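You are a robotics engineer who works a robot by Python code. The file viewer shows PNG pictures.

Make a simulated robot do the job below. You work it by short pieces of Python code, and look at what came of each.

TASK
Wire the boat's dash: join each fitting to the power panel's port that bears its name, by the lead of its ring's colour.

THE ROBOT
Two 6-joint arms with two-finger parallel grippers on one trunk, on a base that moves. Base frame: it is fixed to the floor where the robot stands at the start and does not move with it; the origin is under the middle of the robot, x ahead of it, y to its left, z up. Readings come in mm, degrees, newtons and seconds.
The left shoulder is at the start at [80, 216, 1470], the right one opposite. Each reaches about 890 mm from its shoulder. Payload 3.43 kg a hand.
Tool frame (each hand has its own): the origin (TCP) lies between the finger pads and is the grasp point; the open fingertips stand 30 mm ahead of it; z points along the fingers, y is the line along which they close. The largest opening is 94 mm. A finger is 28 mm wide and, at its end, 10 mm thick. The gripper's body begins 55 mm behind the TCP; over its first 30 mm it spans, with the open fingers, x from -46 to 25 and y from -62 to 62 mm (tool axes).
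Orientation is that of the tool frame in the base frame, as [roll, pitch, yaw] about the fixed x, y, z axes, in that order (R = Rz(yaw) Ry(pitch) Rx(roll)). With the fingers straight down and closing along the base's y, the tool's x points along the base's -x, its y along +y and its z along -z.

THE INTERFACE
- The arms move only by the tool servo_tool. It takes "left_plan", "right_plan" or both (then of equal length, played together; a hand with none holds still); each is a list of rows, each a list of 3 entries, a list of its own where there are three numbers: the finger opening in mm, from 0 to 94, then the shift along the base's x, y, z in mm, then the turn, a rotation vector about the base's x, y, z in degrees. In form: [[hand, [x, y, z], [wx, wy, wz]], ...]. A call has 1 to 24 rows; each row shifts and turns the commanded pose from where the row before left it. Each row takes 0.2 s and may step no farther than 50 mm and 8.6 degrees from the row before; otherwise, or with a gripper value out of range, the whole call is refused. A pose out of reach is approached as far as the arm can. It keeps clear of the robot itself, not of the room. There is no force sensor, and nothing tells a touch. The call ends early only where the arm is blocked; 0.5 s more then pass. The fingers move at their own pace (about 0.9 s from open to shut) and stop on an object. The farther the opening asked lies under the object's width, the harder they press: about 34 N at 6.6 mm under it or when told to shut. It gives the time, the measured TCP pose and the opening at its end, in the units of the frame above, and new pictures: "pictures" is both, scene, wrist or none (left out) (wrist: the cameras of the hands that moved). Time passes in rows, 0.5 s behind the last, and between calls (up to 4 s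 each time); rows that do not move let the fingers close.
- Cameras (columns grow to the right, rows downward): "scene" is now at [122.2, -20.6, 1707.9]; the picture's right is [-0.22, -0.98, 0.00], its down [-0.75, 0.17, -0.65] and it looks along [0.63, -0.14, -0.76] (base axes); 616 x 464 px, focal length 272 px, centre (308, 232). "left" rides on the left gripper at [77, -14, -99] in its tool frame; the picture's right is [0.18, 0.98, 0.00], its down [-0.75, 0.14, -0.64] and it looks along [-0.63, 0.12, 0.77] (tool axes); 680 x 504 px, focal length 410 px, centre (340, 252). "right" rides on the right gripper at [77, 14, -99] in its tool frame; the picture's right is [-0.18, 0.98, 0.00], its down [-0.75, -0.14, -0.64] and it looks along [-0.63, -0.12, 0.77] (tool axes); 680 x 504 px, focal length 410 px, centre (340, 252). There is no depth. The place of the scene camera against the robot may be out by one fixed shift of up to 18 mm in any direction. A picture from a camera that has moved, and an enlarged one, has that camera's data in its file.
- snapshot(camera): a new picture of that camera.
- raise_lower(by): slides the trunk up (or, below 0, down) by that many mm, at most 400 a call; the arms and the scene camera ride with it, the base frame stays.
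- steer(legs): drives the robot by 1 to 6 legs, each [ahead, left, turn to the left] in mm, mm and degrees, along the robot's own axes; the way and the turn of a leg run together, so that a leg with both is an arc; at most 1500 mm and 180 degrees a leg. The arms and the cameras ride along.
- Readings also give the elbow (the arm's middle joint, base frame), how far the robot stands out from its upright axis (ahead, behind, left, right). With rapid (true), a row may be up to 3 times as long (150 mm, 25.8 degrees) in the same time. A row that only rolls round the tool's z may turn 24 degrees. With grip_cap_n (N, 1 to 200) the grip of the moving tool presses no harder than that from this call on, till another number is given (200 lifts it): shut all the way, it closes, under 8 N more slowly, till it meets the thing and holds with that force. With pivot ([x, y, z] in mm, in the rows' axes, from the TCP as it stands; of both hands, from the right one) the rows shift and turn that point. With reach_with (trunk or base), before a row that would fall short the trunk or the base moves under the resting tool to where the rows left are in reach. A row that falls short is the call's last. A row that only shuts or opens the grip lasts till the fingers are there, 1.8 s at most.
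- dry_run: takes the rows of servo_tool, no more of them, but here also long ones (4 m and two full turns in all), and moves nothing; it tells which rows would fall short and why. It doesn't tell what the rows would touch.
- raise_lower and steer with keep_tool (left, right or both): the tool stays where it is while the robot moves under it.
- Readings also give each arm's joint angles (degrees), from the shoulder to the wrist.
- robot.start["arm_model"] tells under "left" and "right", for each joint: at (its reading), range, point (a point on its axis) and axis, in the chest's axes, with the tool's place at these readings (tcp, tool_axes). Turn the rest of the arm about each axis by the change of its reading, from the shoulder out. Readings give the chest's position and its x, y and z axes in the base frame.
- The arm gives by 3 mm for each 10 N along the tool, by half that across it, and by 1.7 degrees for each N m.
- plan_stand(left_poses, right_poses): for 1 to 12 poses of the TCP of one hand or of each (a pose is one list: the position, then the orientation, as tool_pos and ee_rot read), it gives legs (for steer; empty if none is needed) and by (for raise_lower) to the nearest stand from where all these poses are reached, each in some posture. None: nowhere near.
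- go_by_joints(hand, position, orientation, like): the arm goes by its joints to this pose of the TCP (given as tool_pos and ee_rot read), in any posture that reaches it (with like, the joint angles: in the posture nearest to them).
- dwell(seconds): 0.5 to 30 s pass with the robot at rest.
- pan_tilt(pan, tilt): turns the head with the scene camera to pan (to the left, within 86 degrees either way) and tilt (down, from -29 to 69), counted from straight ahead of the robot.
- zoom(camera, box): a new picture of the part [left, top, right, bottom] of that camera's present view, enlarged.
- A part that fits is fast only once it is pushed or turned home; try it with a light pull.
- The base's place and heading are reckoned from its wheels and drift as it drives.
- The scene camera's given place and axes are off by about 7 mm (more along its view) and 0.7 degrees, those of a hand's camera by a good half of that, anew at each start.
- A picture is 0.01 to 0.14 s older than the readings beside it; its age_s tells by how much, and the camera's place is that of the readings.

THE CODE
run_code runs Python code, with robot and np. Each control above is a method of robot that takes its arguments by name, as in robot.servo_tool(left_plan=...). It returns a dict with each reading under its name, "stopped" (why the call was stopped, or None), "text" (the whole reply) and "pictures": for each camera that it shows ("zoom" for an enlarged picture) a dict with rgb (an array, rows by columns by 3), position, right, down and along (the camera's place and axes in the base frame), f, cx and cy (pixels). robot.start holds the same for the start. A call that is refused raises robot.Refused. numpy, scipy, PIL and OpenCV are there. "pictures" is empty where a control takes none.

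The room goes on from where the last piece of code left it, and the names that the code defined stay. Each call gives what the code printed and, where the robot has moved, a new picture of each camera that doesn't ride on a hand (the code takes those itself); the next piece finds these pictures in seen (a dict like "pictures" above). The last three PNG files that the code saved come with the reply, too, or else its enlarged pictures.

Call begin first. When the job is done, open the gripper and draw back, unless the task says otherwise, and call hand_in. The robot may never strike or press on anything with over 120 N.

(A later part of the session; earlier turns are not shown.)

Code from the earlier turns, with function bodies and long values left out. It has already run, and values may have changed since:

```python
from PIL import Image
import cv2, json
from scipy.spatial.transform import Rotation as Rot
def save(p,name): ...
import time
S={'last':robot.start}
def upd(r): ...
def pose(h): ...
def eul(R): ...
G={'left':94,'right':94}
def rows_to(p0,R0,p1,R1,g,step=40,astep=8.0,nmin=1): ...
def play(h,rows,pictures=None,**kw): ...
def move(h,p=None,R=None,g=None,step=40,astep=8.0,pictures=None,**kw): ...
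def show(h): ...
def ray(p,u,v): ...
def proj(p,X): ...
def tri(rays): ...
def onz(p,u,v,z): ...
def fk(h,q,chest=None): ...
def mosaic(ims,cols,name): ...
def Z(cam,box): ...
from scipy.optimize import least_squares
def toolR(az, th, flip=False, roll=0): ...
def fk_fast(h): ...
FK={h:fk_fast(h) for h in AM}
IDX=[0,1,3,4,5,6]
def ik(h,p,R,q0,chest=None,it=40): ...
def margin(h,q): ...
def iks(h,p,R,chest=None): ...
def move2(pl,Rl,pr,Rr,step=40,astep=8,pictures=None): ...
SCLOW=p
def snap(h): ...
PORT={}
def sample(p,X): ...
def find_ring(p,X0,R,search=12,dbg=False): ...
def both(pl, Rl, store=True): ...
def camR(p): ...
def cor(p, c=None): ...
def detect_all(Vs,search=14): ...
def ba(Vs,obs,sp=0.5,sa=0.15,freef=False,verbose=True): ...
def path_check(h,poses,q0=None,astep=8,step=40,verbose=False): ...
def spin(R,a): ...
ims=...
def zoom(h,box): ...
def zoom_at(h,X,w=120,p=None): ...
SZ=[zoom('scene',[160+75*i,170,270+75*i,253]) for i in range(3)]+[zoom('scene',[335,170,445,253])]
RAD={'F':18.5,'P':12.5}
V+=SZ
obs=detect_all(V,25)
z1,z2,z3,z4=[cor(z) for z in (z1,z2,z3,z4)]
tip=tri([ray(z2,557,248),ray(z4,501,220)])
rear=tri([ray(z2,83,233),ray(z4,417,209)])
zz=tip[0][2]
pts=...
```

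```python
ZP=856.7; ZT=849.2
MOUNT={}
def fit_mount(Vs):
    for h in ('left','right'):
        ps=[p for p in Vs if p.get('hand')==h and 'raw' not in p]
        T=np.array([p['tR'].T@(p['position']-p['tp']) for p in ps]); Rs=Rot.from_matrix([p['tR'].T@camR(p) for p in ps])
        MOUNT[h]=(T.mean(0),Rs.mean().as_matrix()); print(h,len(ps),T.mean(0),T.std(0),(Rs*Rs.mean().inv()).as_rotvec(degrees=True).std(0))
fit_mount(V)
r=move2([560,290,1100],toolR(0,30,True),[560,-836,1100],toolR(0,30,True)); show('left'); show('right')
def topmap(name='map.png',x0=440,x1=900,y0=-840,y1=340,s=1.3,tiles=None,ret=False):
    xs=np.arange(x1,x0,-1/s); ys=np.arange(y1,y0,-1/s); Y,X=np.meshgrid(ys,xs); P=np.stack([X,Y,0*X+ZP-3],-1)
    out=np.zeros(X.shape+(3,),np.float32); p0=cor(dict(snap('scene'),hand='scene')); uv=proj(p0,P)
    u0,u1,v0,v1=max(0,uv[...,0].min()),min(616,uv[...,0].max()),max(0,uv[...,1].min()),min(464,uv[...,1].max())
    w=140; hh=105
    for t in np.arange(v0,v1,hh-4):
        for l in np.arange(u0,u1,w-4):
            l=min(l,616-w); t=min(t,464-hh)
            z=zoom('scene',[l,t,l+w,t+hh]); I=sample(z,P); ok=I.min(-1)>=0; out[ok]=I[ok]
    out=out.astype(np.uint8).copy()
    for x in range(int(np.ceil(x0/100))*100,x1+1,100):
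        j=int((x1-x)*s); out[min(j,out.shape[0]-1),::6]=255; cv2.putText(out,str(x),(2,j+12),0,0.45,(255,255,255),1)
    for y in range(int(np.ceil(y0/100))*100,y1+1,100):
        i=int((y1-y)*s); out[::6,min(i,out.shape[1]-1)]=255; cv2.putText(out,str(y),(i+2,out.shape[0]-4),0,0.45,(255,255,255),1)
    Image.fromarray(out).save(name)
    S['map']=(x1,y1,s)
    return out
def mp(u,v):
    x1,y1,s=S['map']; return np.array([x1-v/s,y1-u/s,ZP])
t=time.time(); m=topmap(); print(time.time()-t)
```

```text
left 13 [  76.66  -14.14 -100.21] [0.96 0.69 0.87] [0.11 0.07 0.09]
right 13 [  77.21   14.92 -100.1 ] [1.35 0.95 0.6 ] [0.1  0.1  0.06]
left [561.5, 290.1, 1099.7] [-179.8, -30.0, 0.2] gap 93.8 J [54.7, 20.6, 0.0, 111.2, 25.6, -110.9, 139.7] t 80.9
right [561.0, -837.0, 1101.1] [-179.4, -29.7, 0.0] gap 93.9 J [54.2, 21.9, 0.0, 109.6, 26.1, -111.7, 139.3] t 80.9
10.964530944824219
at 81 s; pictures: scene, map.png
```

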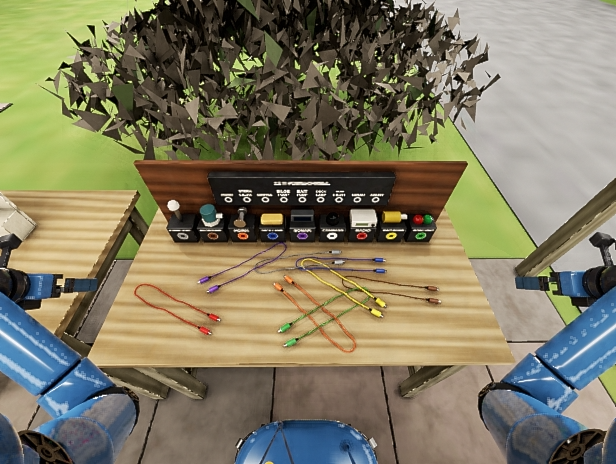

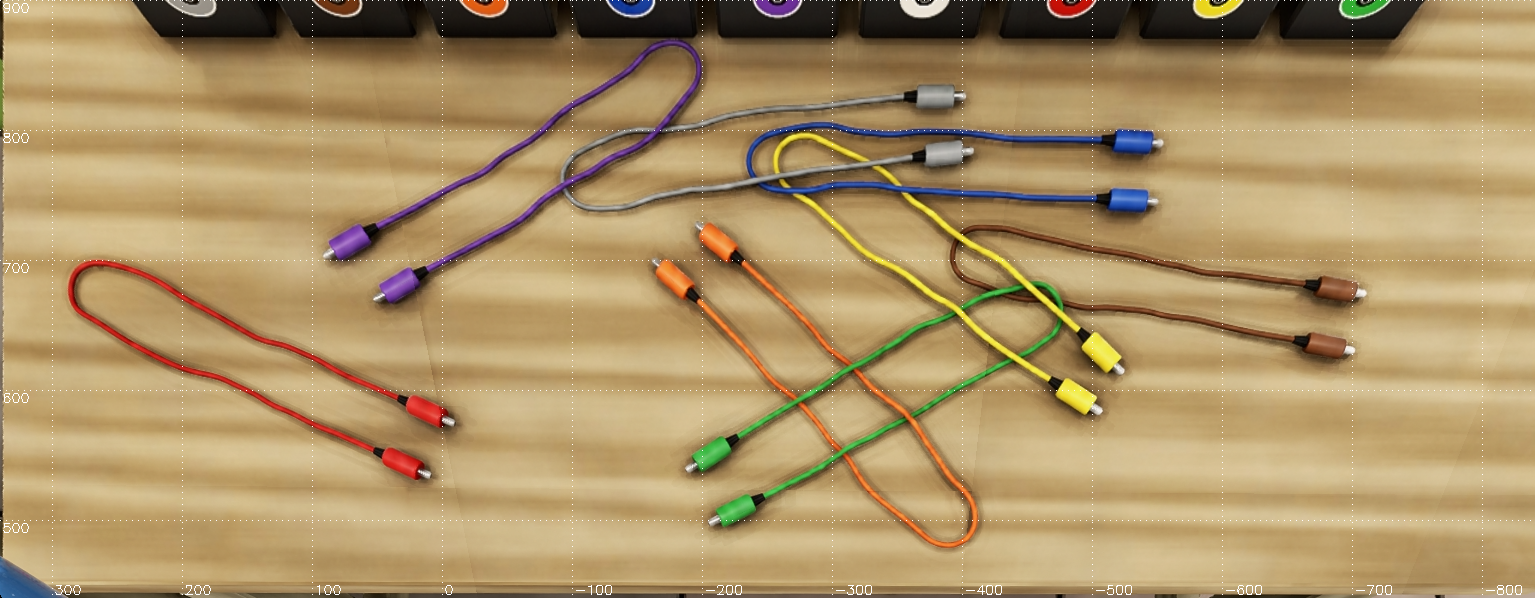

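```python
def plug_from_map(tip,rear):
    a=mp(*tip); b=mp(*rear); d=(a-b)/np.linalg.norm(a-b); c=(a+b)/2
    return dict(front=c+d*(23.75-9.5),az=np.degrees(np.arctan2(d[1],d[0])))
PL={}
for n,(a,b) in dict(purple0=((325,256),(375,229)),purple1=((374,299),(426,270)),grey0=((966,96),(905,98)),grey1=((974,151),(913,157)),blue0=((1163,143),(1102,140)),blue1=((1159,202),(1098,199)),
   yellow0=((1123,372),(1081,331)),yellow1=((1102,412),(1052,380)),brown0=((1366,293),(1305,284)),brown1=((1355,351),(1295,340)),green0=((686,469),(738,437)),green1=((709,522),(764,496)),
   orange0=((696,224),(741,262)),orange1=((653,260),(698,299)),red0=((455,423),(399,399)),red1=((431,476),(375,451))).items(): PL[n]=plug_from_map(a,b)
JOB=dict(grey=('F0','P1'),brown=('F1','P3'),orange=('F2','P0'),blue=('F3','P5'),purple=('F4','P7'),red=('F6','P8'),yellow=('F7','P4'),green=('F8','P6'))
def adir(az): return np.array([np.cos(np.radians(az)),np.sin(np.radians(az)),0])
def grasp_pose(pl,th=45,clear=0.7,s=None):
    R=toolR(pl['az'],th,True); sg=1 if th>=0 else -1
    if s is None: s=(28*np.cos(np.radians(th))+2.5) if th>=10 else (14 if th>-10 else 10)
    apex=np.array(pl['front'])-adir(pl['az'])*s; apex[2]=ZT+clear
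    off=-14*sg if abs(th)>=10 else 0
    p=apex-R@np.array([off,0,30.])
    if abs(th)<10: p[2]+=14*abs(np.sin(np.radians(th)))
    return p,R
def sols(h,p,R,m=2):
    return [(q,margin(h,q)) for q in iks(h,p,R) if margin(h,q)>m]
def fmt(s): return [(np.round(q[IDX]).astype(int).tolist(),round(m)) for q,m in s]
for n,pl in PL.items():
    p,R=grasp_pose(pl); print(n,pl['front'][:2],round(pl['az']),*[(h,fmt(sols(h,p,R))) for h in ('left','right')])
p0,R0=grasp_pose(dict(front=np.array([0,0,ZP]),az=0)); OFF=p0-np.array([0,0,ZP]); print(OFF)
for k,X in PORT.items():
    for h in ('left','right'):
        o=[]
        for roll in (-20,0,20):
            Rr=Rot.from_euler('x',roll,degrees=True).as_matrix(); s=sols(h,X+Rr@OFF,Rr@R0)
            o+=[(roll,int(q[4]),int(q[6]),round(m)) for q,m in s if abs(q[4])<100]
        if o: print(k,h,o)
```

```text
purple0 [706.69  83.31] 118 ('left', []) ('right', [])
purple1 [674.21  44.75] 119 ('left', [([-6, 41, 28, -36, -98, -51], 17), ([-6, 41, 29, 144, 98, 129], 17)]) ('right', [])
grey0 [ 825.85 -393.86] -88 ('left', []) ('right', [])
grey1 [ 782.93 -399.95] -84 ('left', []) ('right', [])
blue0 [ 790.45 -545.39] -93 ('left', []) ('right', [])
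blue1 [ 745.07 -542.31] -93 ('left', []) ('right', [([-13, 45, 21, -43, -83, -62], 19), ([-13, 45, 21, 137, 83, 118], 19)])
yellow0 [ 619.66 -517.89] -134 ('left', []) ('right', [([-10, 38, 35, -26, -110, -36], 5), ([-10, 38, 35, 154, 110, 144], 5)])
yellow1 [ 587.7  -500.46] -123 ('left', [([-32, 44, 23, 47, -74, 73], 21), ([-32, 44, 23, -133, 74, -107], 21)]) ('right', [])
brown0 [ 676.   -701.41] -98 ('left', []) ('right', [([4, 25, 58, -45, -87, -82], 28), ([4, 25, 58, 135, 87, 98], 28)])
brown1 [ 631.66 -693.25] -100 ('left', []) ('right', [([4, 17, 70, -45, -92, -83], 23), ([4, 17, 70, 135, 92, 97], 23)])
green0 [ 544.07 -195.56] 122 ('left', []) ('right', [([-18, 16, 71, 44, -97, 78], 18), ([-18, 16, 71, -136, 97, -102], 18)])
green1 [ 502.37 -213.66] 115 ('left', []) ('right', [([-17, 5, 86, 45, -96, 84], 19), ([-17, 5, 86, -135, 96, -96], 19)])
orange0 [ 722.27 -201.8 ] 50 ('left', [([-35, 23, 61, -45, -82, -89], 33), ([-35, 23, 61, 135, 82, 91], 29)]) ('right', [([-21, 11, 77, 27, -51, 141], 31), ([-21, 11, 77, -153, 51, -39], 11)])
orange1 [ 694.33 -168.85] 49 ('left', [([-34, 15, 73, -45, -84, -93], 31), ([-34, 15, 73, 135, 84, 87], 29)]) ('right', [([-27, 9, 80, 21, -49, 149], 23), ([-27, 9, 80, -159, 49, -31], 5)])
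red0 [578.23  -1.56] -113 ('left', []) ('right', [])
red1 [537.65  16.99] -114 ('left', []) ('right', [])
[-33.61   0.    24.31]
F0 left [(-20, 46, 135, 35), (0, 25, 143, 29), (20, 0, 151, 20)]
F1 left [(-20, 37, 153, 19), (0, 13, 160, 12)]
P1 right [(20, -19, -127, 20)]
F2 left [(-20, 27, 168, 3)]
P2 right [(0, -30, -134, 28), (20, -10, -139, 33)]
F3 left [(0, -10, -164, 8), (20, -35, -156, 15)]
F3 right [(20, -16, -131, 36)]
P3 left [(-20, 8, -163, 8), (0, -11, -163, 8), (20, -31, -164, 8)]
P3 right [(-20, -43, -140, 26), (0, -23, -145, 26), (20, -4, -146, 25)]
F4 left [(-20, 2, -155, 16), (0, -22, -147, 25), (20, -44, -140, 32)]
F4 right [(-20, -47, -134, 34), (0, -25, -143, 29), (20, 0, -151, 20)]
P4 left [(-20, 3, -156, 15), (0, -16, -156, 15), (20, -35, -156, 16)]
P4 right [(-20, -37, -152, 19), (0, -18, -153, 18), (20, 1, -154, 18)]
F5 left [(-20, -12, -136, 36), (0, -35, -126, 30)]
F5 right [(-20, -37, -153, 19), (0, -13, -160, 11)]
P5 left [(-20, -2, -149, 22), (0, -21, -149, 23), (20, -40, -146, 25)]
P5 right [(-20, -33, -161, 11), (0, -13, -161, 11), (20, 6, -161, 11)]
F6 right [(-20, -27, -168, 3)]
P6 left [(-20, -7, -142, 30), (0, -26, -140, 32)]
P6 right [(-20, -28, -168, 4), (0, -8, -168, 4), (20, 12, -168, 4)]
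F7 right [(0, 11, 164, 8), (20, 35, 156, 16)]
P7 left [(-20, -14, -133, 36)]
F8 right [(-20, -2, 155, 16), (0, 22, 147, 25), (20, 44, 139, 32)]
at 81 s; pictures: none, as the robot has not moved
```

```python
def best(h,p,R,chest):
    s=[(margin(h,q),q) for q in iks(h,p,R,chest)]
    s=[x for x in s if abs(x[1][4])<100]
    return max(s,key=lambda x:x[0]) if s else (-99,None)
for chest in ([130,-271,1320],[200,-271,1400],[200,-271,1320],[250,-271,1400]):
    print(chest)
    o=[]
    for n,pl in PL.items():
        p,R=grasp_pose(pl); o.append((n,[int(best(h,p,R,chest)[0]) for h in ('left','right')]))
    print(o)
    o=[]
    for k,X in PORT.items():
        o.append((k,[int(best(h,X+OFF,R0,chest)[0]) for h in ('left','right')]))
    print(o)
```

```text
[130, -271, 1320]
[('purple0', [5, -99]), ('purple1', [-1, -99]), ('grey0', [-99, -99]), ('grey1', [41, 18]), ('blue0', [-99, 19]), ('blue1', [-99, 11]), ('yellow0', [-99, -14]), ('yellow1', [22, -16]), ('brown0', [-99, 14]), ('brown1', [-99, 10]), ('green0', [-23, 5]), ('green1', [-25, 6]), ('orange0', [20, 22]), ('orange1', [19, 15]), ('red0', [-16, -99]), ('red1', [-21, -99])]
[('F0', [20, -99]), ('P0', [-3, -99]), ('F1', [7, -99]), ('P1', [-6, -99]), ('F2', [-6, -99]), ('P2', [0, 27]), ('F3', [3, 33]), ('P3', [5, 19]), ('F4', [17, 20]), ('P4', [10, 13]), ('F5', [30, 7]), ('P5', [17, 7]), ('F6', [-99, -6]), ('P6', [24, 1]), ('F7', [-99, 3]), ('P7', [33, -4]), ('F8', [-99, 17]), ('P8', [-99, -6])]
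[200, -271, 1400]
[('purple0', [8, -99]), ('purple1', [2, -99]), ('grey0', [27, -99]), ('grey1', [46, 19]), ('blue0', [-99, 20]), ('blue1', [25, 15]), ('yellow0', [-99, -9]), ('yellow1', [30, -10]), ('brown0', [-99, 21]), ('brown1', [-99, 18]), ('green0', [-16, 14]), ('green1', [-18, 18]), ('orange0', [23, 23]), ('orange1', [23, 14]), ('red0', [-11, -99]), ('red1', [-15, -99])]
[('F0', [27, -99]), ('P0', [-2, -99]), ('F1', [11, -99]), ('P1', [-6, 39]), ('F2', [-5, -99]), ('P2', [0, 30]), ('F3', [7, 41]), ('P3', [7, 23]), ('F4', [23, 27]), ('P4', [14, 17]), ('F5', [38, 11]), ('P5', [21, 10]), ('F6', [25, -5]), ('P6', [28, 3]), ('F7', [-99, 7]), ('P7', [35, -3]), ('F8', [-99, 23]), ('P8', [26, -5])]
[200, -271, 1320]
[('purple0', [-2, -99]), ('purple1', [-8, 26]), ('grey0', [36, 13]), ('grey1', [35, 6]), ('blue0', [30, 9]), ('blue1', [44, 4]), ('yellow0', [18, -21]), ('yellow1', [20, -21]), ('brown0', [-99, 11]), ('brown1', [34, 8]), ('green0', [-29, 5]), ('green1', [-31, 8]), ('orange0', [13, 18]), ('orange1', [13, 10]), ('red0', [-23, -99]), ('red1', [-27, -99])]
[('F0', [21, -99]), ('P0', [-3, 28]), ('F1', [8, -99]), ('P1', [-6, 32]), ('F2', [-6, 41]), ('P2', [0, 25]), ('F3', [4, 33]), ('P3', [5, 19]), ('F4', [18, 21]), ('P4', [10, 13]), ('F5', [30, 8]), ('P5', [16, 7]), ('F6', [44, -6]), ('P6', [22, 1]), ('F7', [-99, 4]), ('P7', [29, -4]), ('F8', [-99, 18]), ('P8', [38, -6])]
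[250, -271, 1400]
[('purple0', [4, -99]), ('purple1', [0, 15]), ('grey0', [43, 18]), ('grey1', [44, 11]), ('blue0', [27, 14]), ('blue1', [49, 11]), ('yellow0', [27, -13]), ('yellow1', [30, -13]), ('brown0', [-99, 20]), ('brown1', [18, 18]), ('green0', [-20, 16]), ('green1', [-21, 21]), ('orange0', [18, 19]), ('orange1', [18, 8]), ('red0', [-14, -99]), ('red1', [-18, -99])]
[('F0', [29, -99]), ('P0', [-2, 39]), ('F1', [13, -99]), ('P1', [-5, 38]), ('F2', [-5, 37]), ('P2', [1, 31]), ('F3', [9, 42]), ('P3', [8, 24]), ('F4', [25, 29]), ('P4', [15, 18]), ('F5', [39, 13]), ('P5', [21, 11]), ('F6', [47, -5]), ('P6', [28, 4]), ('F7', [-99, 9]), ('P7', [35, -2]), ('F8', [-99, 26]), ('P8', [43, -5])]
at 81 s; pictures: none, as the robot has not moved
```

```python
# idealised port map
for c in 'FP':
    A=np.array([PORT[f'{c}{k}'] for k in range(9)]); ks=np.arange(9)-4; print(c,A.mean(0),np.polyfit(ks,A,1)[0])
Fc=np.mean([PORT[f'F{k}'] for k in range(9)],0); Pc=np.mean([PORT[f'P{k}'] for k in range(9)],0)
IDEAL={}
for k in range(9):
    IDEAL[f'F{k}']=np.array([0,-108.0*(k-4),0.]); IDEAL[f'P{k}']=np.array([Pc[0]-Fc[0],-61.97*(k-4),Pc[2]-Fc[2]])
DASH=np.r_[Fc,-0.1]
def setdash(d):
    global DASH
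    DASH=np.array(d); Rz=Rot.from_euler('z',d[3],degrees=True).as_matrix()
    for k in IDEAL: PORT[k]=DASH[:3]+Rz@IDEAL[k]
setdash(DASH)
def register(Vs,search=20,fixz=True):
    ob=detect_all(Vs,search); cs=[cor(p) for p in Vs]
    def res(x):
        Rz=Rot.from_euler('z',x[3],degrees=True).as_matrix(); rr=[]
        for i,p in enumerate(cs):
            oo=[o for o in ob if o[0]==i]
            if not oo: continue
            d=x[4+6*i:10+6*i]; Rc=camR(p); q=dict(p,position=p['position']+Rc@d[:3]); q['right'],q['down'],q['along']=(Rc@Rot.from_rotvec(d[3:],degrees=True).as_matrix()).T
            rr.append((proj(q,np.array([x[:3]+Rz@IDEAL[o[1]] for o in oo]))-np.array([o[2] for o in oo])).ravel()/(0.3*p['f']/410))
        return np.r_[np.concatenate(rr),(x[4:].reshape(-1,6)/np.r_[[0.4]*3,[0.1]*3]).ravel(),(x[2]-DASH[2])/(0.2 if fixz else 5)]
    x=least_squares(res,np.r_[DASH,np.zeros(6*len(Vs))],method='lm').x
    print('register',len(ob),x[:4]-DASH,'rms',np.std(res(x)))
    return x[:4]
r=upd(robot.raise_lower(by=-20))
r=upd(robot.steer(legs=[[85,12,0]])); print(r['text'])
r=upd(robot.pan_tilt(pan=0,tilt=56))
def head_views():
    p=cor(dict(snap('scene'),hand='scene'))
    return [zoom_at('scene',(PORT[a]+PORT[b])/2,140,p) for a,b in (('F1','P0'),('F4','P4'),('F7','P8'))]
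HV=head_views(); d=register(HV)
```

```text
F [ 870.49 -258.3   892.73] [  -0.15 -107.97   -0.04]
P [ 920.25 -258.39 1025.69] [ -0.11 -61.97  -0.02]
t: 83.4
left_tool_pos: [644.6, 301.0, 1081.0]
left_ee_rot: [-179.8, -30.1, 0.2]
left_finger_gap: 93.8
left_joint angles: [54.7, 20.4, 0.0, 111.2, 25.5, -110.7, 139.6]
left_elbow: [389.7, 87.6, 1075.1]
right_tool_pos: [643.9, -825.6, 1083.0]
right_ee_rot: [-179.4, -29.7, 0.0]
right_finger_gap: 93.9
right_joint angles: [54.2, 21.8, 0.0, 109.6, 26.0, -111.5, 139.2]
right_elbow: [391.8, -611.9, 1078.4]
trunk travel left (down, up): [-732.0, 108.0]
robot x, y, heading: [214.7, -260.9, -0.8]
stands out: [467.0, 406.0, 624.0, 626.0]
chest position: [213.1, -259.6, 1399.9]
chest axes: [[1.0, -0.0063, 0.0019], [0.0063, 1.0, 0.0004], [-0.0019, -0.0004, 1.0]]
head pan, tilt: [0.0, 50.0]
register 25 [ 0.7   0.14 -0.05  0.  ] rms 0.14634788711282964
at 84 s; pictures: scene, 125_zoom.png, 126_zoom.png, 127_zoom.png
```

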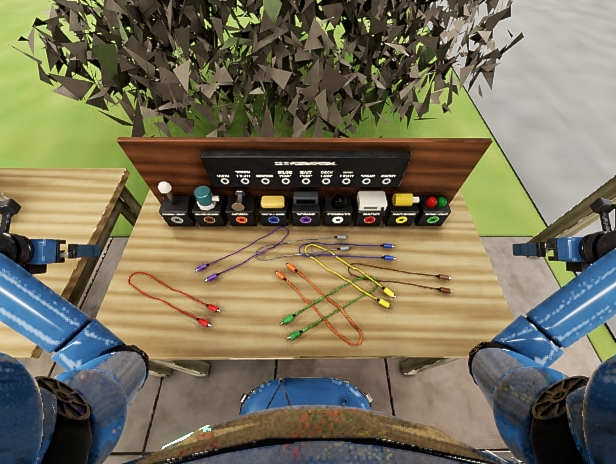

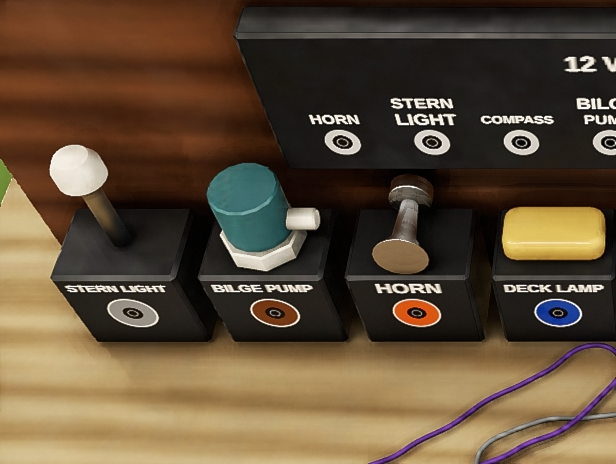

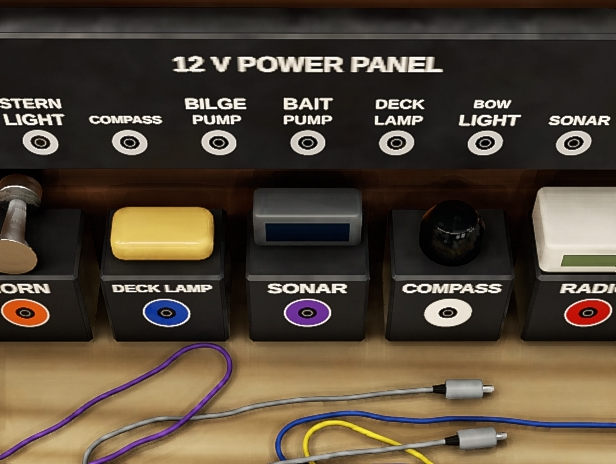

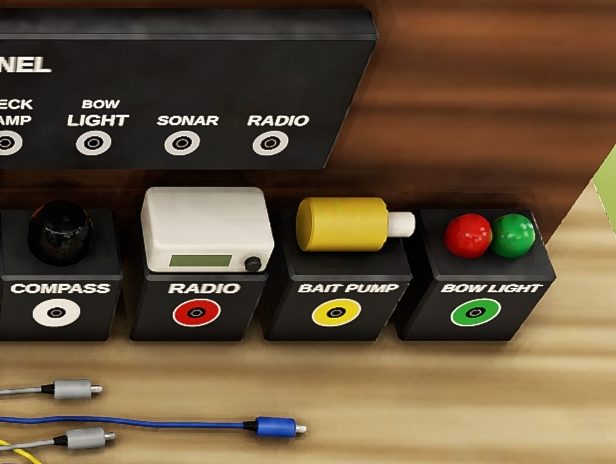

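```python
setdash(d)
p=cor(dict(seen['scene'],hand='scene'))
def onx(p,u,v,x):
    o,d=ray(p,u,v); return o+d*(x-o[0])/d[0]
print('board top',onx(p,300,139,960),onx(p,118,139,960),onx(p,491,139,960),'panel top',onx(p,300,158,920),'table far corner',onz(p,150,190,ZT))
def cur_q(h): return np.array(S['last'][h+'_joint angles'],float)
def fkw(h,q):
    P,R,_,_=FK[h](q); c,C=np.array(S['last']['chest position']),np.array(S['last']['chest axes']).T
    return c+C@P,C@R
def go(h,poses,g=None,step=40,astep=8,check=True,minm=1.5,**kw):
    if check:
        m,q=path_check(h,poses)
        if m<minm: raise Exception(f'path margin {m} {q}')
    p0,R0=pose(h); rows=[]; g=G[h] if g is None else g
    for p1,R1 in poses:
        rows+=rows_to(p0,R0,p1,R1,g,step,astep); p0,R0=np.array(p1,float),R1
    r=play(h,rows,**kw)
    if 'out of reach' in r['text'] or r['stopped']: print(r['text'])
    return r
for h,y in (('left',120),('right',-640)):
    print(path_check(h,[([700,y,1290],toolR(0,50,True)),([960,y,1290],toolR(0,55,True))],verbose=True))
```

```text
board top [ 960.   -241.48 1149.45] [ 960.    257.97 1148.33] [ 960.   -773.57 1150.65] panel top [ 920.   -241.27 1117.11] table far corner [1045.37  338.45  849.2 ]
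[  34.   31.    0.  142.   31. -124.  175.] -9
[ 19.  48.   0.  93.  15. -87. 169.] 3
(np.float64(-8.962367452194968), array([ 18.7 ,  47.6 ,   0.  ,  93.25,  14.96, -87.34, 168.52]))
[  33.   31.    0.  141.   30. -124.  175.] -9
[ 18.  48.   0.  93.  15. -87. 168.] 4
(np.float64(-8.656825254909293), array([ 17.92,  47.92,   0.  ,  92.53,  14.91, -86.95, 168.47]))
at 84 s; pictures: none, as the robot has not moved
```

```python
ims=[]
for h,y0,y in (('left',300,190),('right',-820,-710)):
    ps=[([760,y0,1200],toolR(0,50,True)),([850,y,1270],toolR(0,55,True)),([975,y,1270],toolR(0,58,True))]
    print(path_check(h,ps,verbose=True))
    go(h,ps); a=snap(h); V.append(a); ims.append(a['rgb'])
    go(h,[ps[1],ps[0],([644,y0,1081],toolR(0,30,True))])
mosaic(ims,2,'m1.png')
```

```text
[ 49.  32.   0. 107.  35. -99. 150.] 16
[ 32.  38.   0. 110.  25. -97. 164.] 8
[ 25.  49.   0.  84.  21. -78. 162.] 10
(np.float64(5.883795849148342), array([ 25.27,  48.84,   0.  ,  83.74,  21.42, -77.99, 161.5 ]))
[ 48.  33.   0. 106.  35. -99. 150.] 16
[ 31.  38.   0. 110.  25. -96. 164.] 8
[ 24.  49.   0.  83.  21. -78. 161.] 11
(np.float64(5.320069821983793), array([ 24.41,  49.23,   0.  ,  82.86,  21.34, -77.52, 161.42]))
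at 97 s; pictures: scene, m1.png
```

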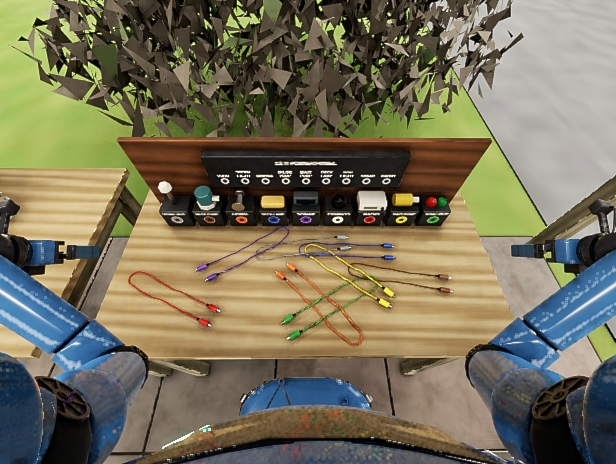

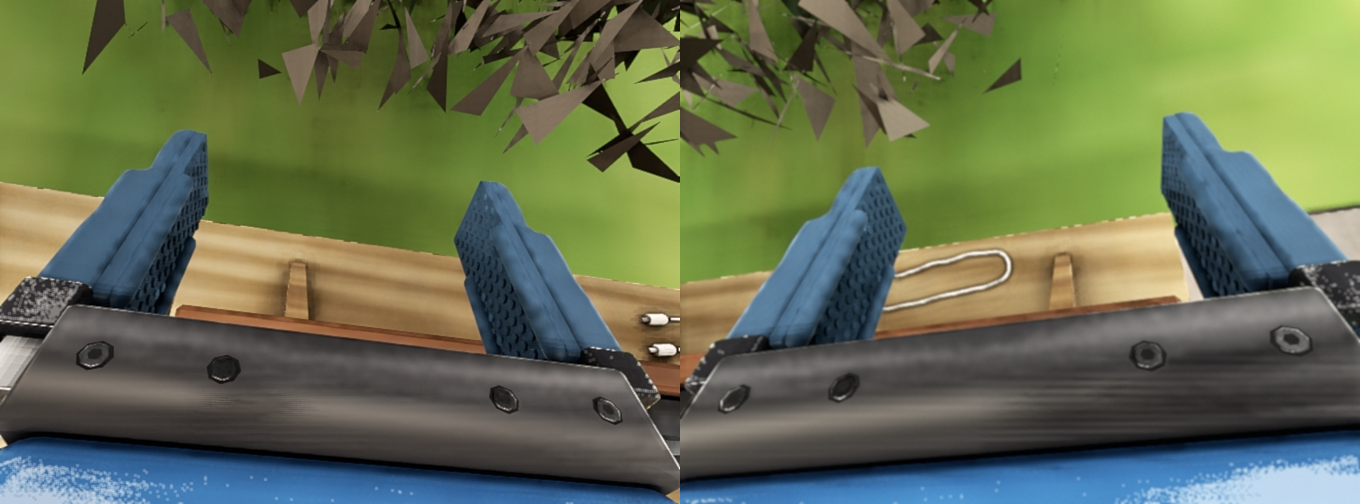

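```python
a,b=cor(V[-2]),cor(V[-1])
for n,(u,v) in dict(p0=(655,319),p1=(664,350),edge0=(10,186),edge1=(670,290),brace=(297,262)).items(): print(n,onz(a,u,v,ZP))
for n,(u,v) in dict(loop=(330,265),l0=(218,276),l1=(206,309),edge0=(10,283),edge1=(480,213),brace=(382,254)).items(): print(n,onz(b,u,v,ZP))
for n,(u,v) in dict(bt0=(180,306),bt1=(176,316)).items(): print(n,onz(a,u,v,1149))
for n,(u,v) in dict(bt0=(495,297),bt1=(400,310)).items(): print(n,onz(b,u,v,1149))
print(tri([ray(a,180,306),ray(SCLOW if False else cor(dict(seen['scene'],hand='scene')),118,138)]))
```

```text
p0 [1078.41 -341.74  856.7 ]
p1 [1033.95 -349.1   856.7 ]
edge0 [1139.28  570.36  856.7 ]
edge1 [1127.22 -375.44  856.7 ]
brace [1090.74  195.    856.7 ]
loop [1085.35 -637.35  856.7 ]
l0 [1092.16 -476.49  856.7 ]
l1 [1047.33 -458.69  856.7 ]
edge0 [1128.06 -136.15  856.7 ]
edge1 [1127.65 -843.82  856.7 ]
brace [1090.48 -708.84  856.7 ]
bt0 [ 969.87  261.47 1149.  ]
bt1 [ 964.07  262.41 1149.  ]
bt0 [ 967.73 -776.08 1149.  ]
bt1 [ 967.   -723.55 1149.  ]
(array([ 970.06,  263.48, 1144.09]), [0.99, 0.99])
at 97 s; pictures: none, as the robot has not moved
```

```python
for n,(u,v) in dict(post=(528,289),patio_far=(450,275),patio_r0=(560,292),patio_r1=(615,335),legFR=(424,388),legBR=(390,305)).items(): print(n,onz(SCLOW,u,v,0))
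r=upd(robot.pan_tilt(pan=-55,tilt=40)); p1=cor(dict(r['pictures']['scene'],hand='scene'))
r=upd(robot.pan_tilt(pan=-86,tilt=30)); p2=cor(dict(r['pictures']['scene'],hand='scene'))
mosaic([p1['rgb'],p2['rgb']],2,'m1.png')
r=upd(robot.pan_tilt(pan=0,tilt=56))
```

```text
post [ 1215.36 -1802.3      0.  ]
patio_far [ 1389.19 -1342.97     0.  ]
patio_r0 [ 1180.97 -1996.17     0.  ]
patio_r1 [  797.99 -1977.61     0.  ]
legFR [ 492.01 -794.9     0.  ]
legBR [1053.76 -797.96    0.  ]
at 102 s; pictures: scene, m1.png
```

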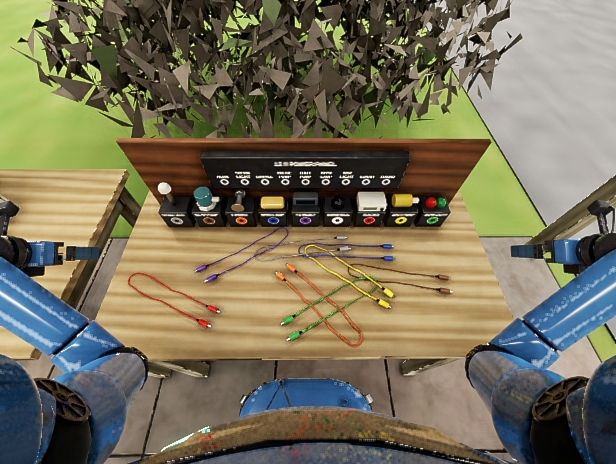

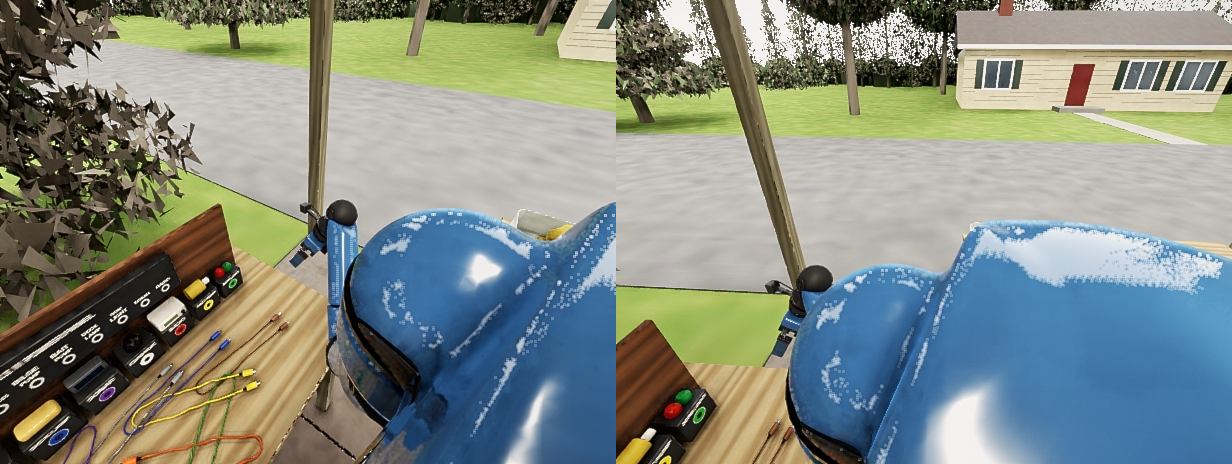

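```python
def jpath(h,q0,q1,step=40,astep=8):
    q0=np.array(q0,float); q1=np.array(q1,float); n=1
    while True:
        ps=[fkw(h,q0+(q1-q0)*i/n) for i in range(n+1)]
        if all(np.linalg.norm(b[0]-a[0])<=step and np.degrees(Rot.from_matrix(b[1]@a[1].T).magnitude())<=astep for a,b in zip(ps,ps[1:])): return ps
        n+=max(1,n//5)
def goq(h,q1,g=None,zmin=None,step=40,astep=8,**kw):
    ps=jpath(h,cur_q(h),q1,step,astep); g=G[h] if g is None else g
    if zmin is not None and min(p[0][2] for p in ps)<zmin: raise Exception('path too low %s'%min(p[0][2] for p in ps))
    ps[0]=pose(h) if len(ps)==2 else ps[0]
    rows=[[g,(b[0]-a[0]).tolist(),Rot.from_matrix(b[1]@a[1].T).as_rotvec(degrees=True).tolist()] for a,b in zip(ps,ps[1:])]
    r=play(h,rows,**kw)
    if 'out of reach' in r['text'] or r['stopped']: print(r['text'])
    return r
QC=[0,-5,0,138,0,-95,90]
for h in ('left','right'):
    ps=jpath(h,cur_q(h),QC); print(np.array([p[0] for p in ps])[::3])
    goq(h,QC,zmin=1000); show(h)
r=upd(robot.steer(legs=[[-300,0,0],[0,0,-60]])); print(r['text'])
r=upd(robot.pan_tilt(pan=-10,tilt=45)); p1=cor(dict(r['pictures']['scene'],hand='scene'))
```

```text
[[ 642.7   301.19 1081.86]
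 [ 689.06  210.52 1067.34]
 [ 709.79  117.88 1059.59]
 [ 707.24   30.29 1058.89]
 [ 685.56  -46.72 1065.43]]
left [684.3, -47.7, 1063.9] [-142.2, 0.1, -90.3] gap 93.8 J [-0.4, -5.4, 0.0, 138.4, -0.3, -95.1, 90.2] t 104.8
[[ 642.12 -820.07 1082.4 ]
 [ 686.91 -730.68 1067.75]
 [ 706.79 -639.65 1059.87]
 [ 704.08 -553.72 1059.09]
 [ 682.85 -478.19 1065.56]]
right [685.6, -477.0, 1065.4] [142.1, 0.3, 89.6] gap 93.9 J [-0.5, -4.9, 0.0, 137.8, -0.5, -94.9, 90.2] t 107.6
t: 112.3
left_tool_pos: [328.7, -553.3, 1065.3]
left_ee_rot: [-142.2, 0.0, -149.8]
left_finger_gap: 93.8
left_joint angles: [-0.3, -5.4, 0.0, 138.4, -0.2, -95.2, 90.3]
left_elbow: [137.8, -222.0, 1035.3]
right_tool_pos: [-39.7, -771.6, 1063.9]
right_ee_rot: [141.9, 0.1, 30.0]
right_finger_gap: 93.9
right_joint angles: [-0.3, -5.0, 0.0, 137.7, -0.3, -94.6, 90.3]
right_elbow: [-234.0, -439.2, 1033.9]
trunk travel left (down, up): [-732.0, 108.0]
robot x, y, heading: [-92.0, -257.9, -59.8]
stands out: [534.0, 372.0, 352.0, 352.0]
chest position: [-90.5, -257.4, 1399.2]
chest axes: [[0.502, -0.8649, -0.0002], [0.8649, 0.502, -0.0004], [0.0004, 0.0, 1.0]]
head pan, tilt: [-0.1, 55.9]
at 113 s; pictures: scene
```

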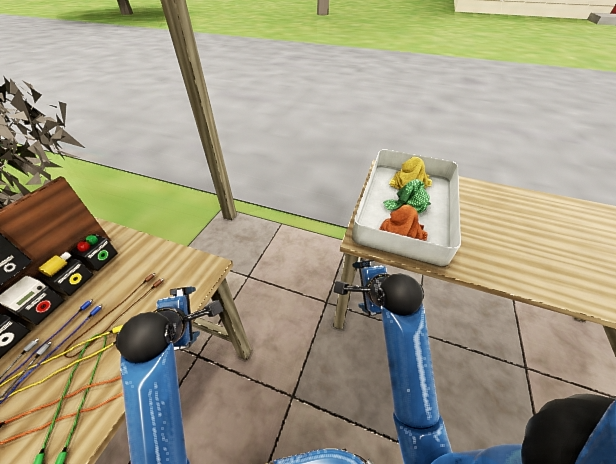

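```python
print('our corner',onz(p1,233,262,ZT),'our leg',onz(p1,244,358,0),'post',onz(p1,229,219,0))
print('other leg',onz(p1,338,329,0))
for z in (750,800,850,900): print(z,onz(p1,341,249,z),onz(p1,616,318,z),onz(p1,616,205,z))
print('patio',onz(p1,220,211,0),onz(p1,345,240,0),onz(p1,188,246,0))
# second view of the other table corner from start
zz=Z('scene',[300,200,420,345]); zz2=Z('scene',[170,180,400,400])
```

```text
our corner [ 434.76 -872.01  849.2 ] our leg [ 502.87 -803.12    0.  ] post [ 1220.03 -1811.66     0.  ]
other leg [   33.86 -1162.68     0.  ]
750 [   87.45 -1160.88   750.  ] [ -923.41 -1187.31   750.  ] [-1184.9  -1957.56   750.  ]
800 [   80.59 -1117.16   800.  ] [ -874.16 -1142.12   800.  ] [-1121.15 -1869.62   800.  ]
850 [   73.74 -1073.43   850.  ] [ -824.92 -1096.93   850.  ] [-1057.39 -1781.68   850.  ]
900 [   66.88 -1029.71   900.  ] [ -775.67 -1051.74   900.  ] [ -993.63 -1693.74   900.  ]
patio [ 1354.76 -1876.91     0.  ] [  184.87 -1924.03     0.  ] [ 1358.59 -1417.46    -0.  ]
at 113 s; pictures: 145_zoom.png, 146_zoom.png
```

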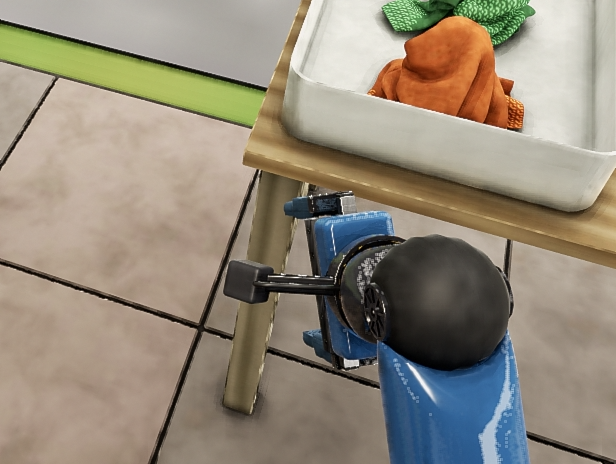

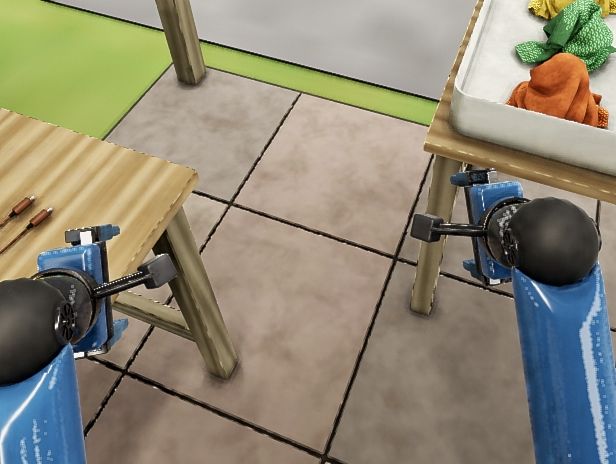

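```python
r=upd(robot.steer(legs=[[0,0,-60]])); print(r['robot x, y, heading'],r['stopped'])
ims=[];PP=[]
for pan,tilt in [(25,35),(-20,35),(-55,30),(-20,60)]:
    r=upd(robot.pan_tilt(pan=pan,tilt=tilt)); PP.append(cor(dict(r['pictures']['scene'],hand='scene'))); ims.append(PP[-1]['rgb'])
mosaic(ims,2,'m1.png')
```

```text
[-91.4, -257.7, -120.2] None
at 122 s; pictures: scene, m1.png
```

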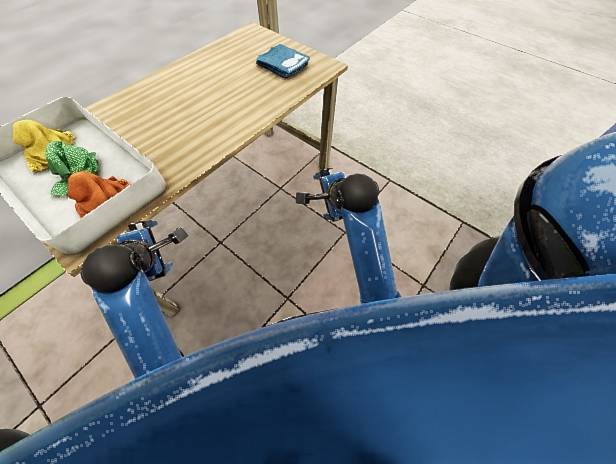

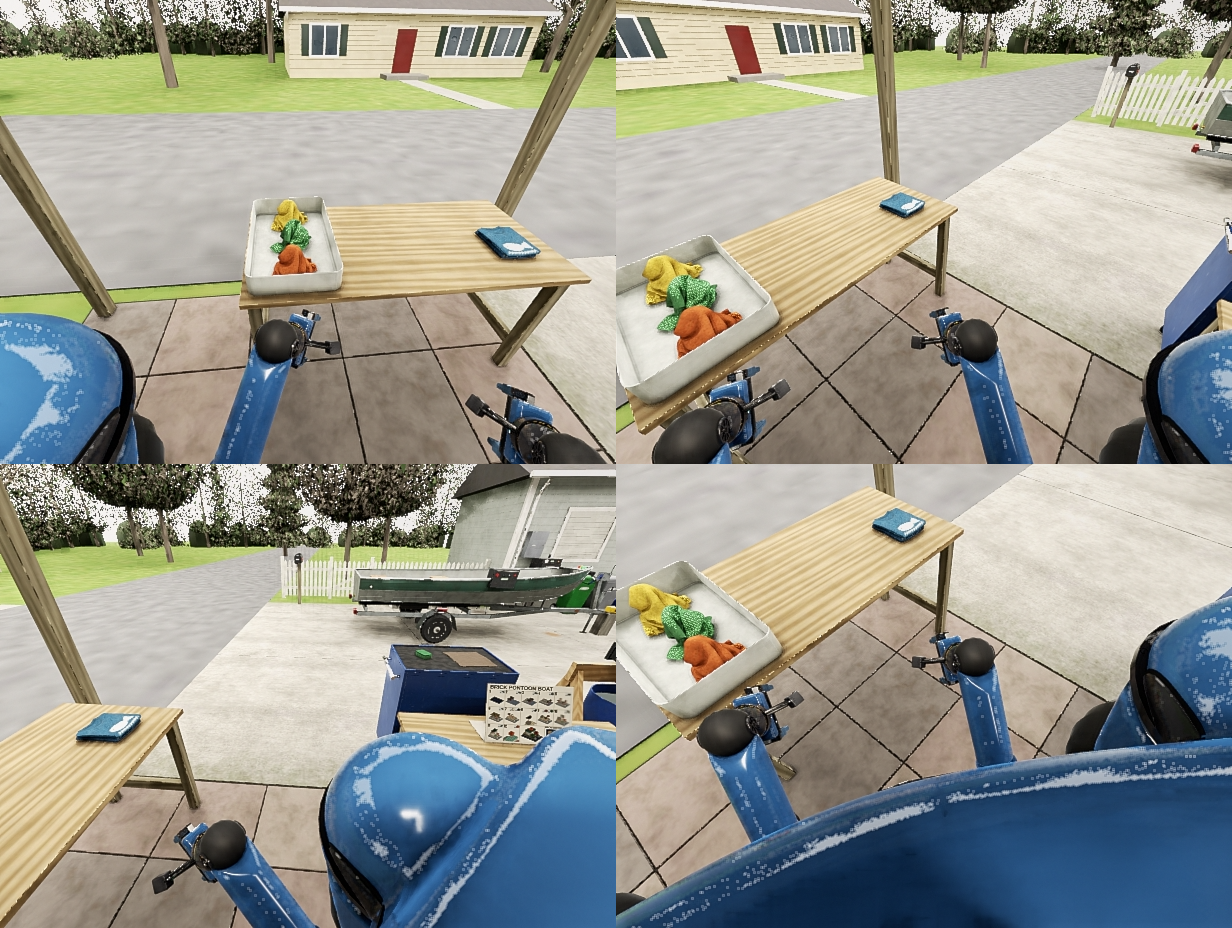

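```python
a,b,c,d=PP
print('laundry corner near-right',tri([ray(a,241,303),ray(p1,341,249)]))
print('laundry far leg',onz(a,497,366,0),onz(c,195,345,0),'post',onz(c,118,337,0))
for z in (800,830,850): print(z,'laundry far corner',onz(c,183,245,z),onz(a,591,276,z),onz(a,490,202,z),'brick table',onz(c,398,249,z),onz(c,403,268,z),'cab',onz(c,390,181,z),onz(c,403,207,z))
r=upd(robot.pan_tilt(pan=-60,tilt=45)); e=cor(dict(r['pictures']['scene'],hand='scene'))
r=upd(robot.pan_tilt(pan=-86,tilt=20)); f=cor(dict(r['pictures']['scene'],hand='scene'))
mosaic([e['rgb'],f['rgb']],2,'m1.png')
```

```text
laundry corner near-right (array([   81.71, -1125.38,   804.14]), [8.96, 8.96])
laundry far leg [-1392.53 -1181.1      0.  ] [-1406.85 -1191.36     0.  ] post [-1424.14 -1780.33     0.  ]
800 laundry far corner [-1488.17 -1132.64   800.  ] [-1483.12 -1157.82   800.  ] [-1465.48 -1852.27   800.  ] brick table [-1560.21   120.95   800.  ] [-1381.21   110.68   800.  ] cab [-2725.58   280.75   800.  ] [-2147.51   276.25   800.  ]
830 laundry far corner [-1444.67 -1104.2    830.  ] [-1435.68 -1131.34   830.  ] [-1418.66 -1801.81   830.  ] brick table [-1514.25   106.57   830.  ] [-1341.36    96.66   830.  ] cab [-2639.81   260.92   830.  ] [-2081.49   256.58   830.  ]
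850 laundry far corner [-1415.67 -1085.23   850.  ] [-1404.06 -1113.68   850.  ] [-1387.44 -1768.17   850.  ] brick table [-1483.61    96.99   850.  ] [-1314.8     87.31   850.  ] cab [-2582.64   247.7    850.  ] [-2037.48   243.46   850.  ]
at 125 s; pictures: scene, m1.png
```

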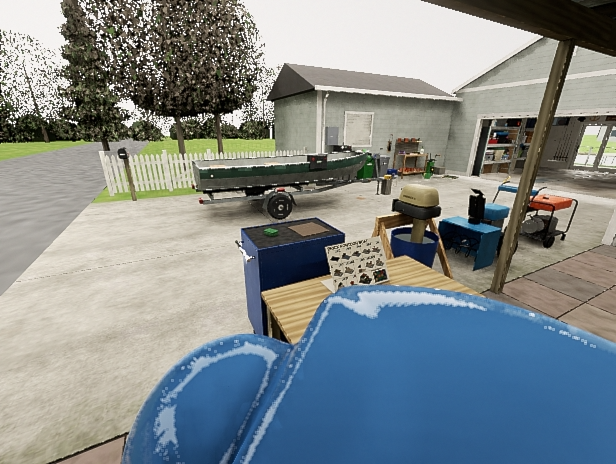

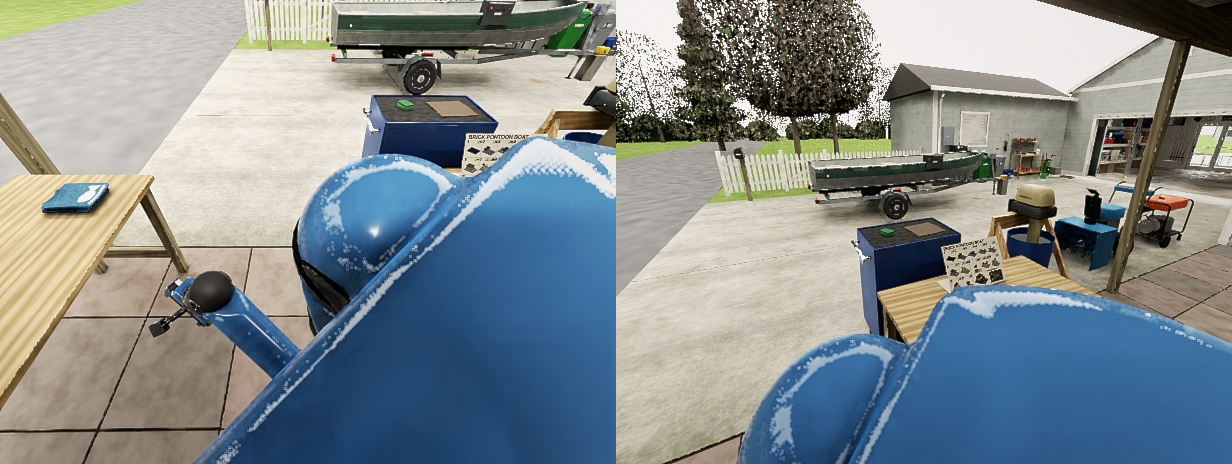

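```python
def base():
    r=S['last']; c=r['chest position']; ax=r['chest axes'][0]; return np.array([c[0],c[1],np.degrees(np.arctan2(ax[1],ax[0]))])
def drive_to(x,y):
    b=base(); d=np.array([x-b[0],y-b[1]]); a=np.radians(b[2]); l=np.array([np.cos(a)*d[0]+np.sin(a)*d[1],-np.sin(a)*d[0]+np.cos(a)*d[1]])
    n=int(np.ceil(np.linalg.norm(l)/1400)); r=upd(robot.steer(legs=[[float(l[0]/n),float(l[1]/n),0]]*n)); print('base',base(),r['stopped']); return r
def turn_to(hd):
    d=(hd-base()[2]+180)%360-180; r=upd(robot.steer(legs=[[0,0,float(d)]])); print('base',base(),r['stopped']); return r
r=upd(robot.pan_tilt(pan=0,tilt=45))
turn_to(-180); drive_to(-600,-500)
g1=cor(dict(snap('scene'),hand='scene'))
r=upd(robot.pan_tilt(pan=30,tilt=40)); g2=cor(dict(r['pictures']['scene'],hand='scene'))
mosaic([g1['rgb'],g2['rgb']],2,'m1.png')
```

```text
base [ -91.1  -258.    179.73] None
base [-613.1  -508.9  -179.08] None
at 136 s; pictures: scene, m1.png
```

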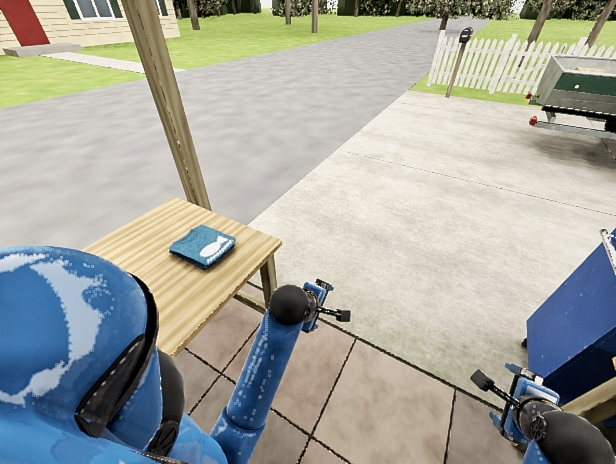

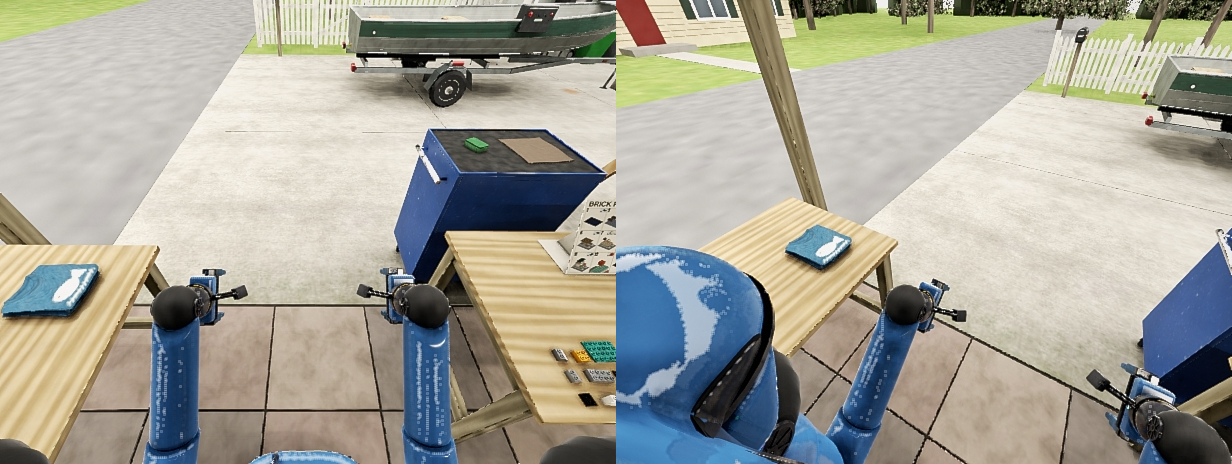

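```python
print(onz(g1,160,246,805),onz(g1,446,231,830),onz(g1,400,255,0),onz(g1,418,146,800),onz(g1,300,305,0))
r=upd(robot.pan_tilt(pan=0,tilt=45))
drive_to(-2150,-620); print(S['last']['chest position'],S['last']['chest axes'])
turn_to(-90)
g1=cor(dict(snap('scene'),hand='scene'))
r=upd(robot.pan_tilt(pan=35,tilt=35)); g2=cor(dict(r['pictures']['scene'],hand='scene'))
mosaic([g1['rgb'],g2['rgb']],2,'m1.png')
```

```text
[-1485.36 -1131.37   805.  ] [-1570.06    74.7    830.  ] [-2132.18   211.9      0.  ] [-2379.32   185.87   800.  ] [-1680.38  -566.78     0.  ]
base [-2165.6   -647.    -177.79] None
[-2165.6, -647.0, 1400.4] [[-0.9993, -0.0386, -0.0006], [0.0386, -0.9993, -0.0004], [-0.0006, -0.0004, 1.0]]
base [-2162.8   -646.7    -90.67] None
at 155 s; pictures: scene, m1.png
```

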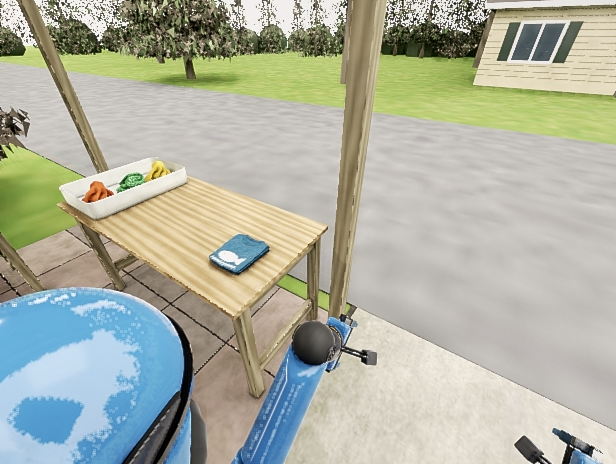

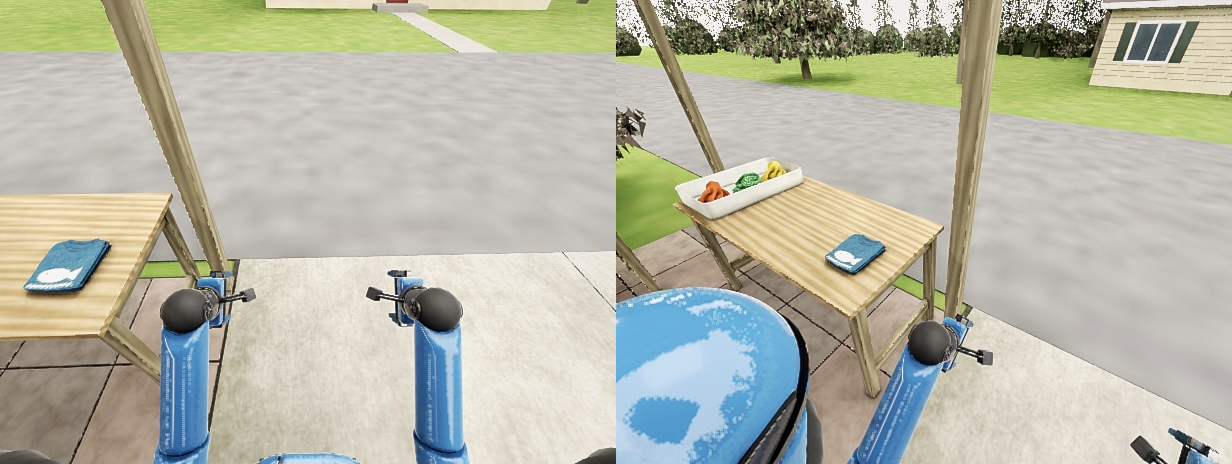

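```python
print('post',onz(g1,224,283,0),onz(g2,338,318,0))
r=upd(robot.pan_tilt(pan=0,tilt=50))
drive_to(-2320,-1400); g3=cor(dict(snap('scene'),hand='scene')); z=zoom('scene',[100,230,340,410])
r=drive_to(-2320,-2000); print(r['chest position'],r['chest axes'])
if not r['stopped']:
    r=drive_to(-2320,-2650); print(r['chest position'],r['chest axes'])
    turn_to(0)
r=upd(robot.pan_tilt(pan=15,tilt=35))
mosaic([g3['rgb'],z['rgb']],2,'m1.png')
```

```text
post [-1586.87 -1895.79     0.  ] [-1589.24 -1939.       0.  ]
base [-2327.1  -1421.4    -90.68] None
base [-2319.8  -2007.1    -90.38] None
[-2319.8, -2007.1, 1400.5] [[-0.0067, -1.0, -0.0013], [1.0, -0.0067, 0.0001], [-0.0001, -0.0013, 1.0]]
base [-2327.8  -2656.7    -90.69] None
[-2327.8, -2656.7, 1401.0] [[-0.012, -0.9999, 0.0007], [0.9999, -0.012, 0.0], [0.0, 0.0007, 1.0]]
base [-2327.3  -2657.9      0.09] None
at 180 s; pictures: scene, m1.png
```

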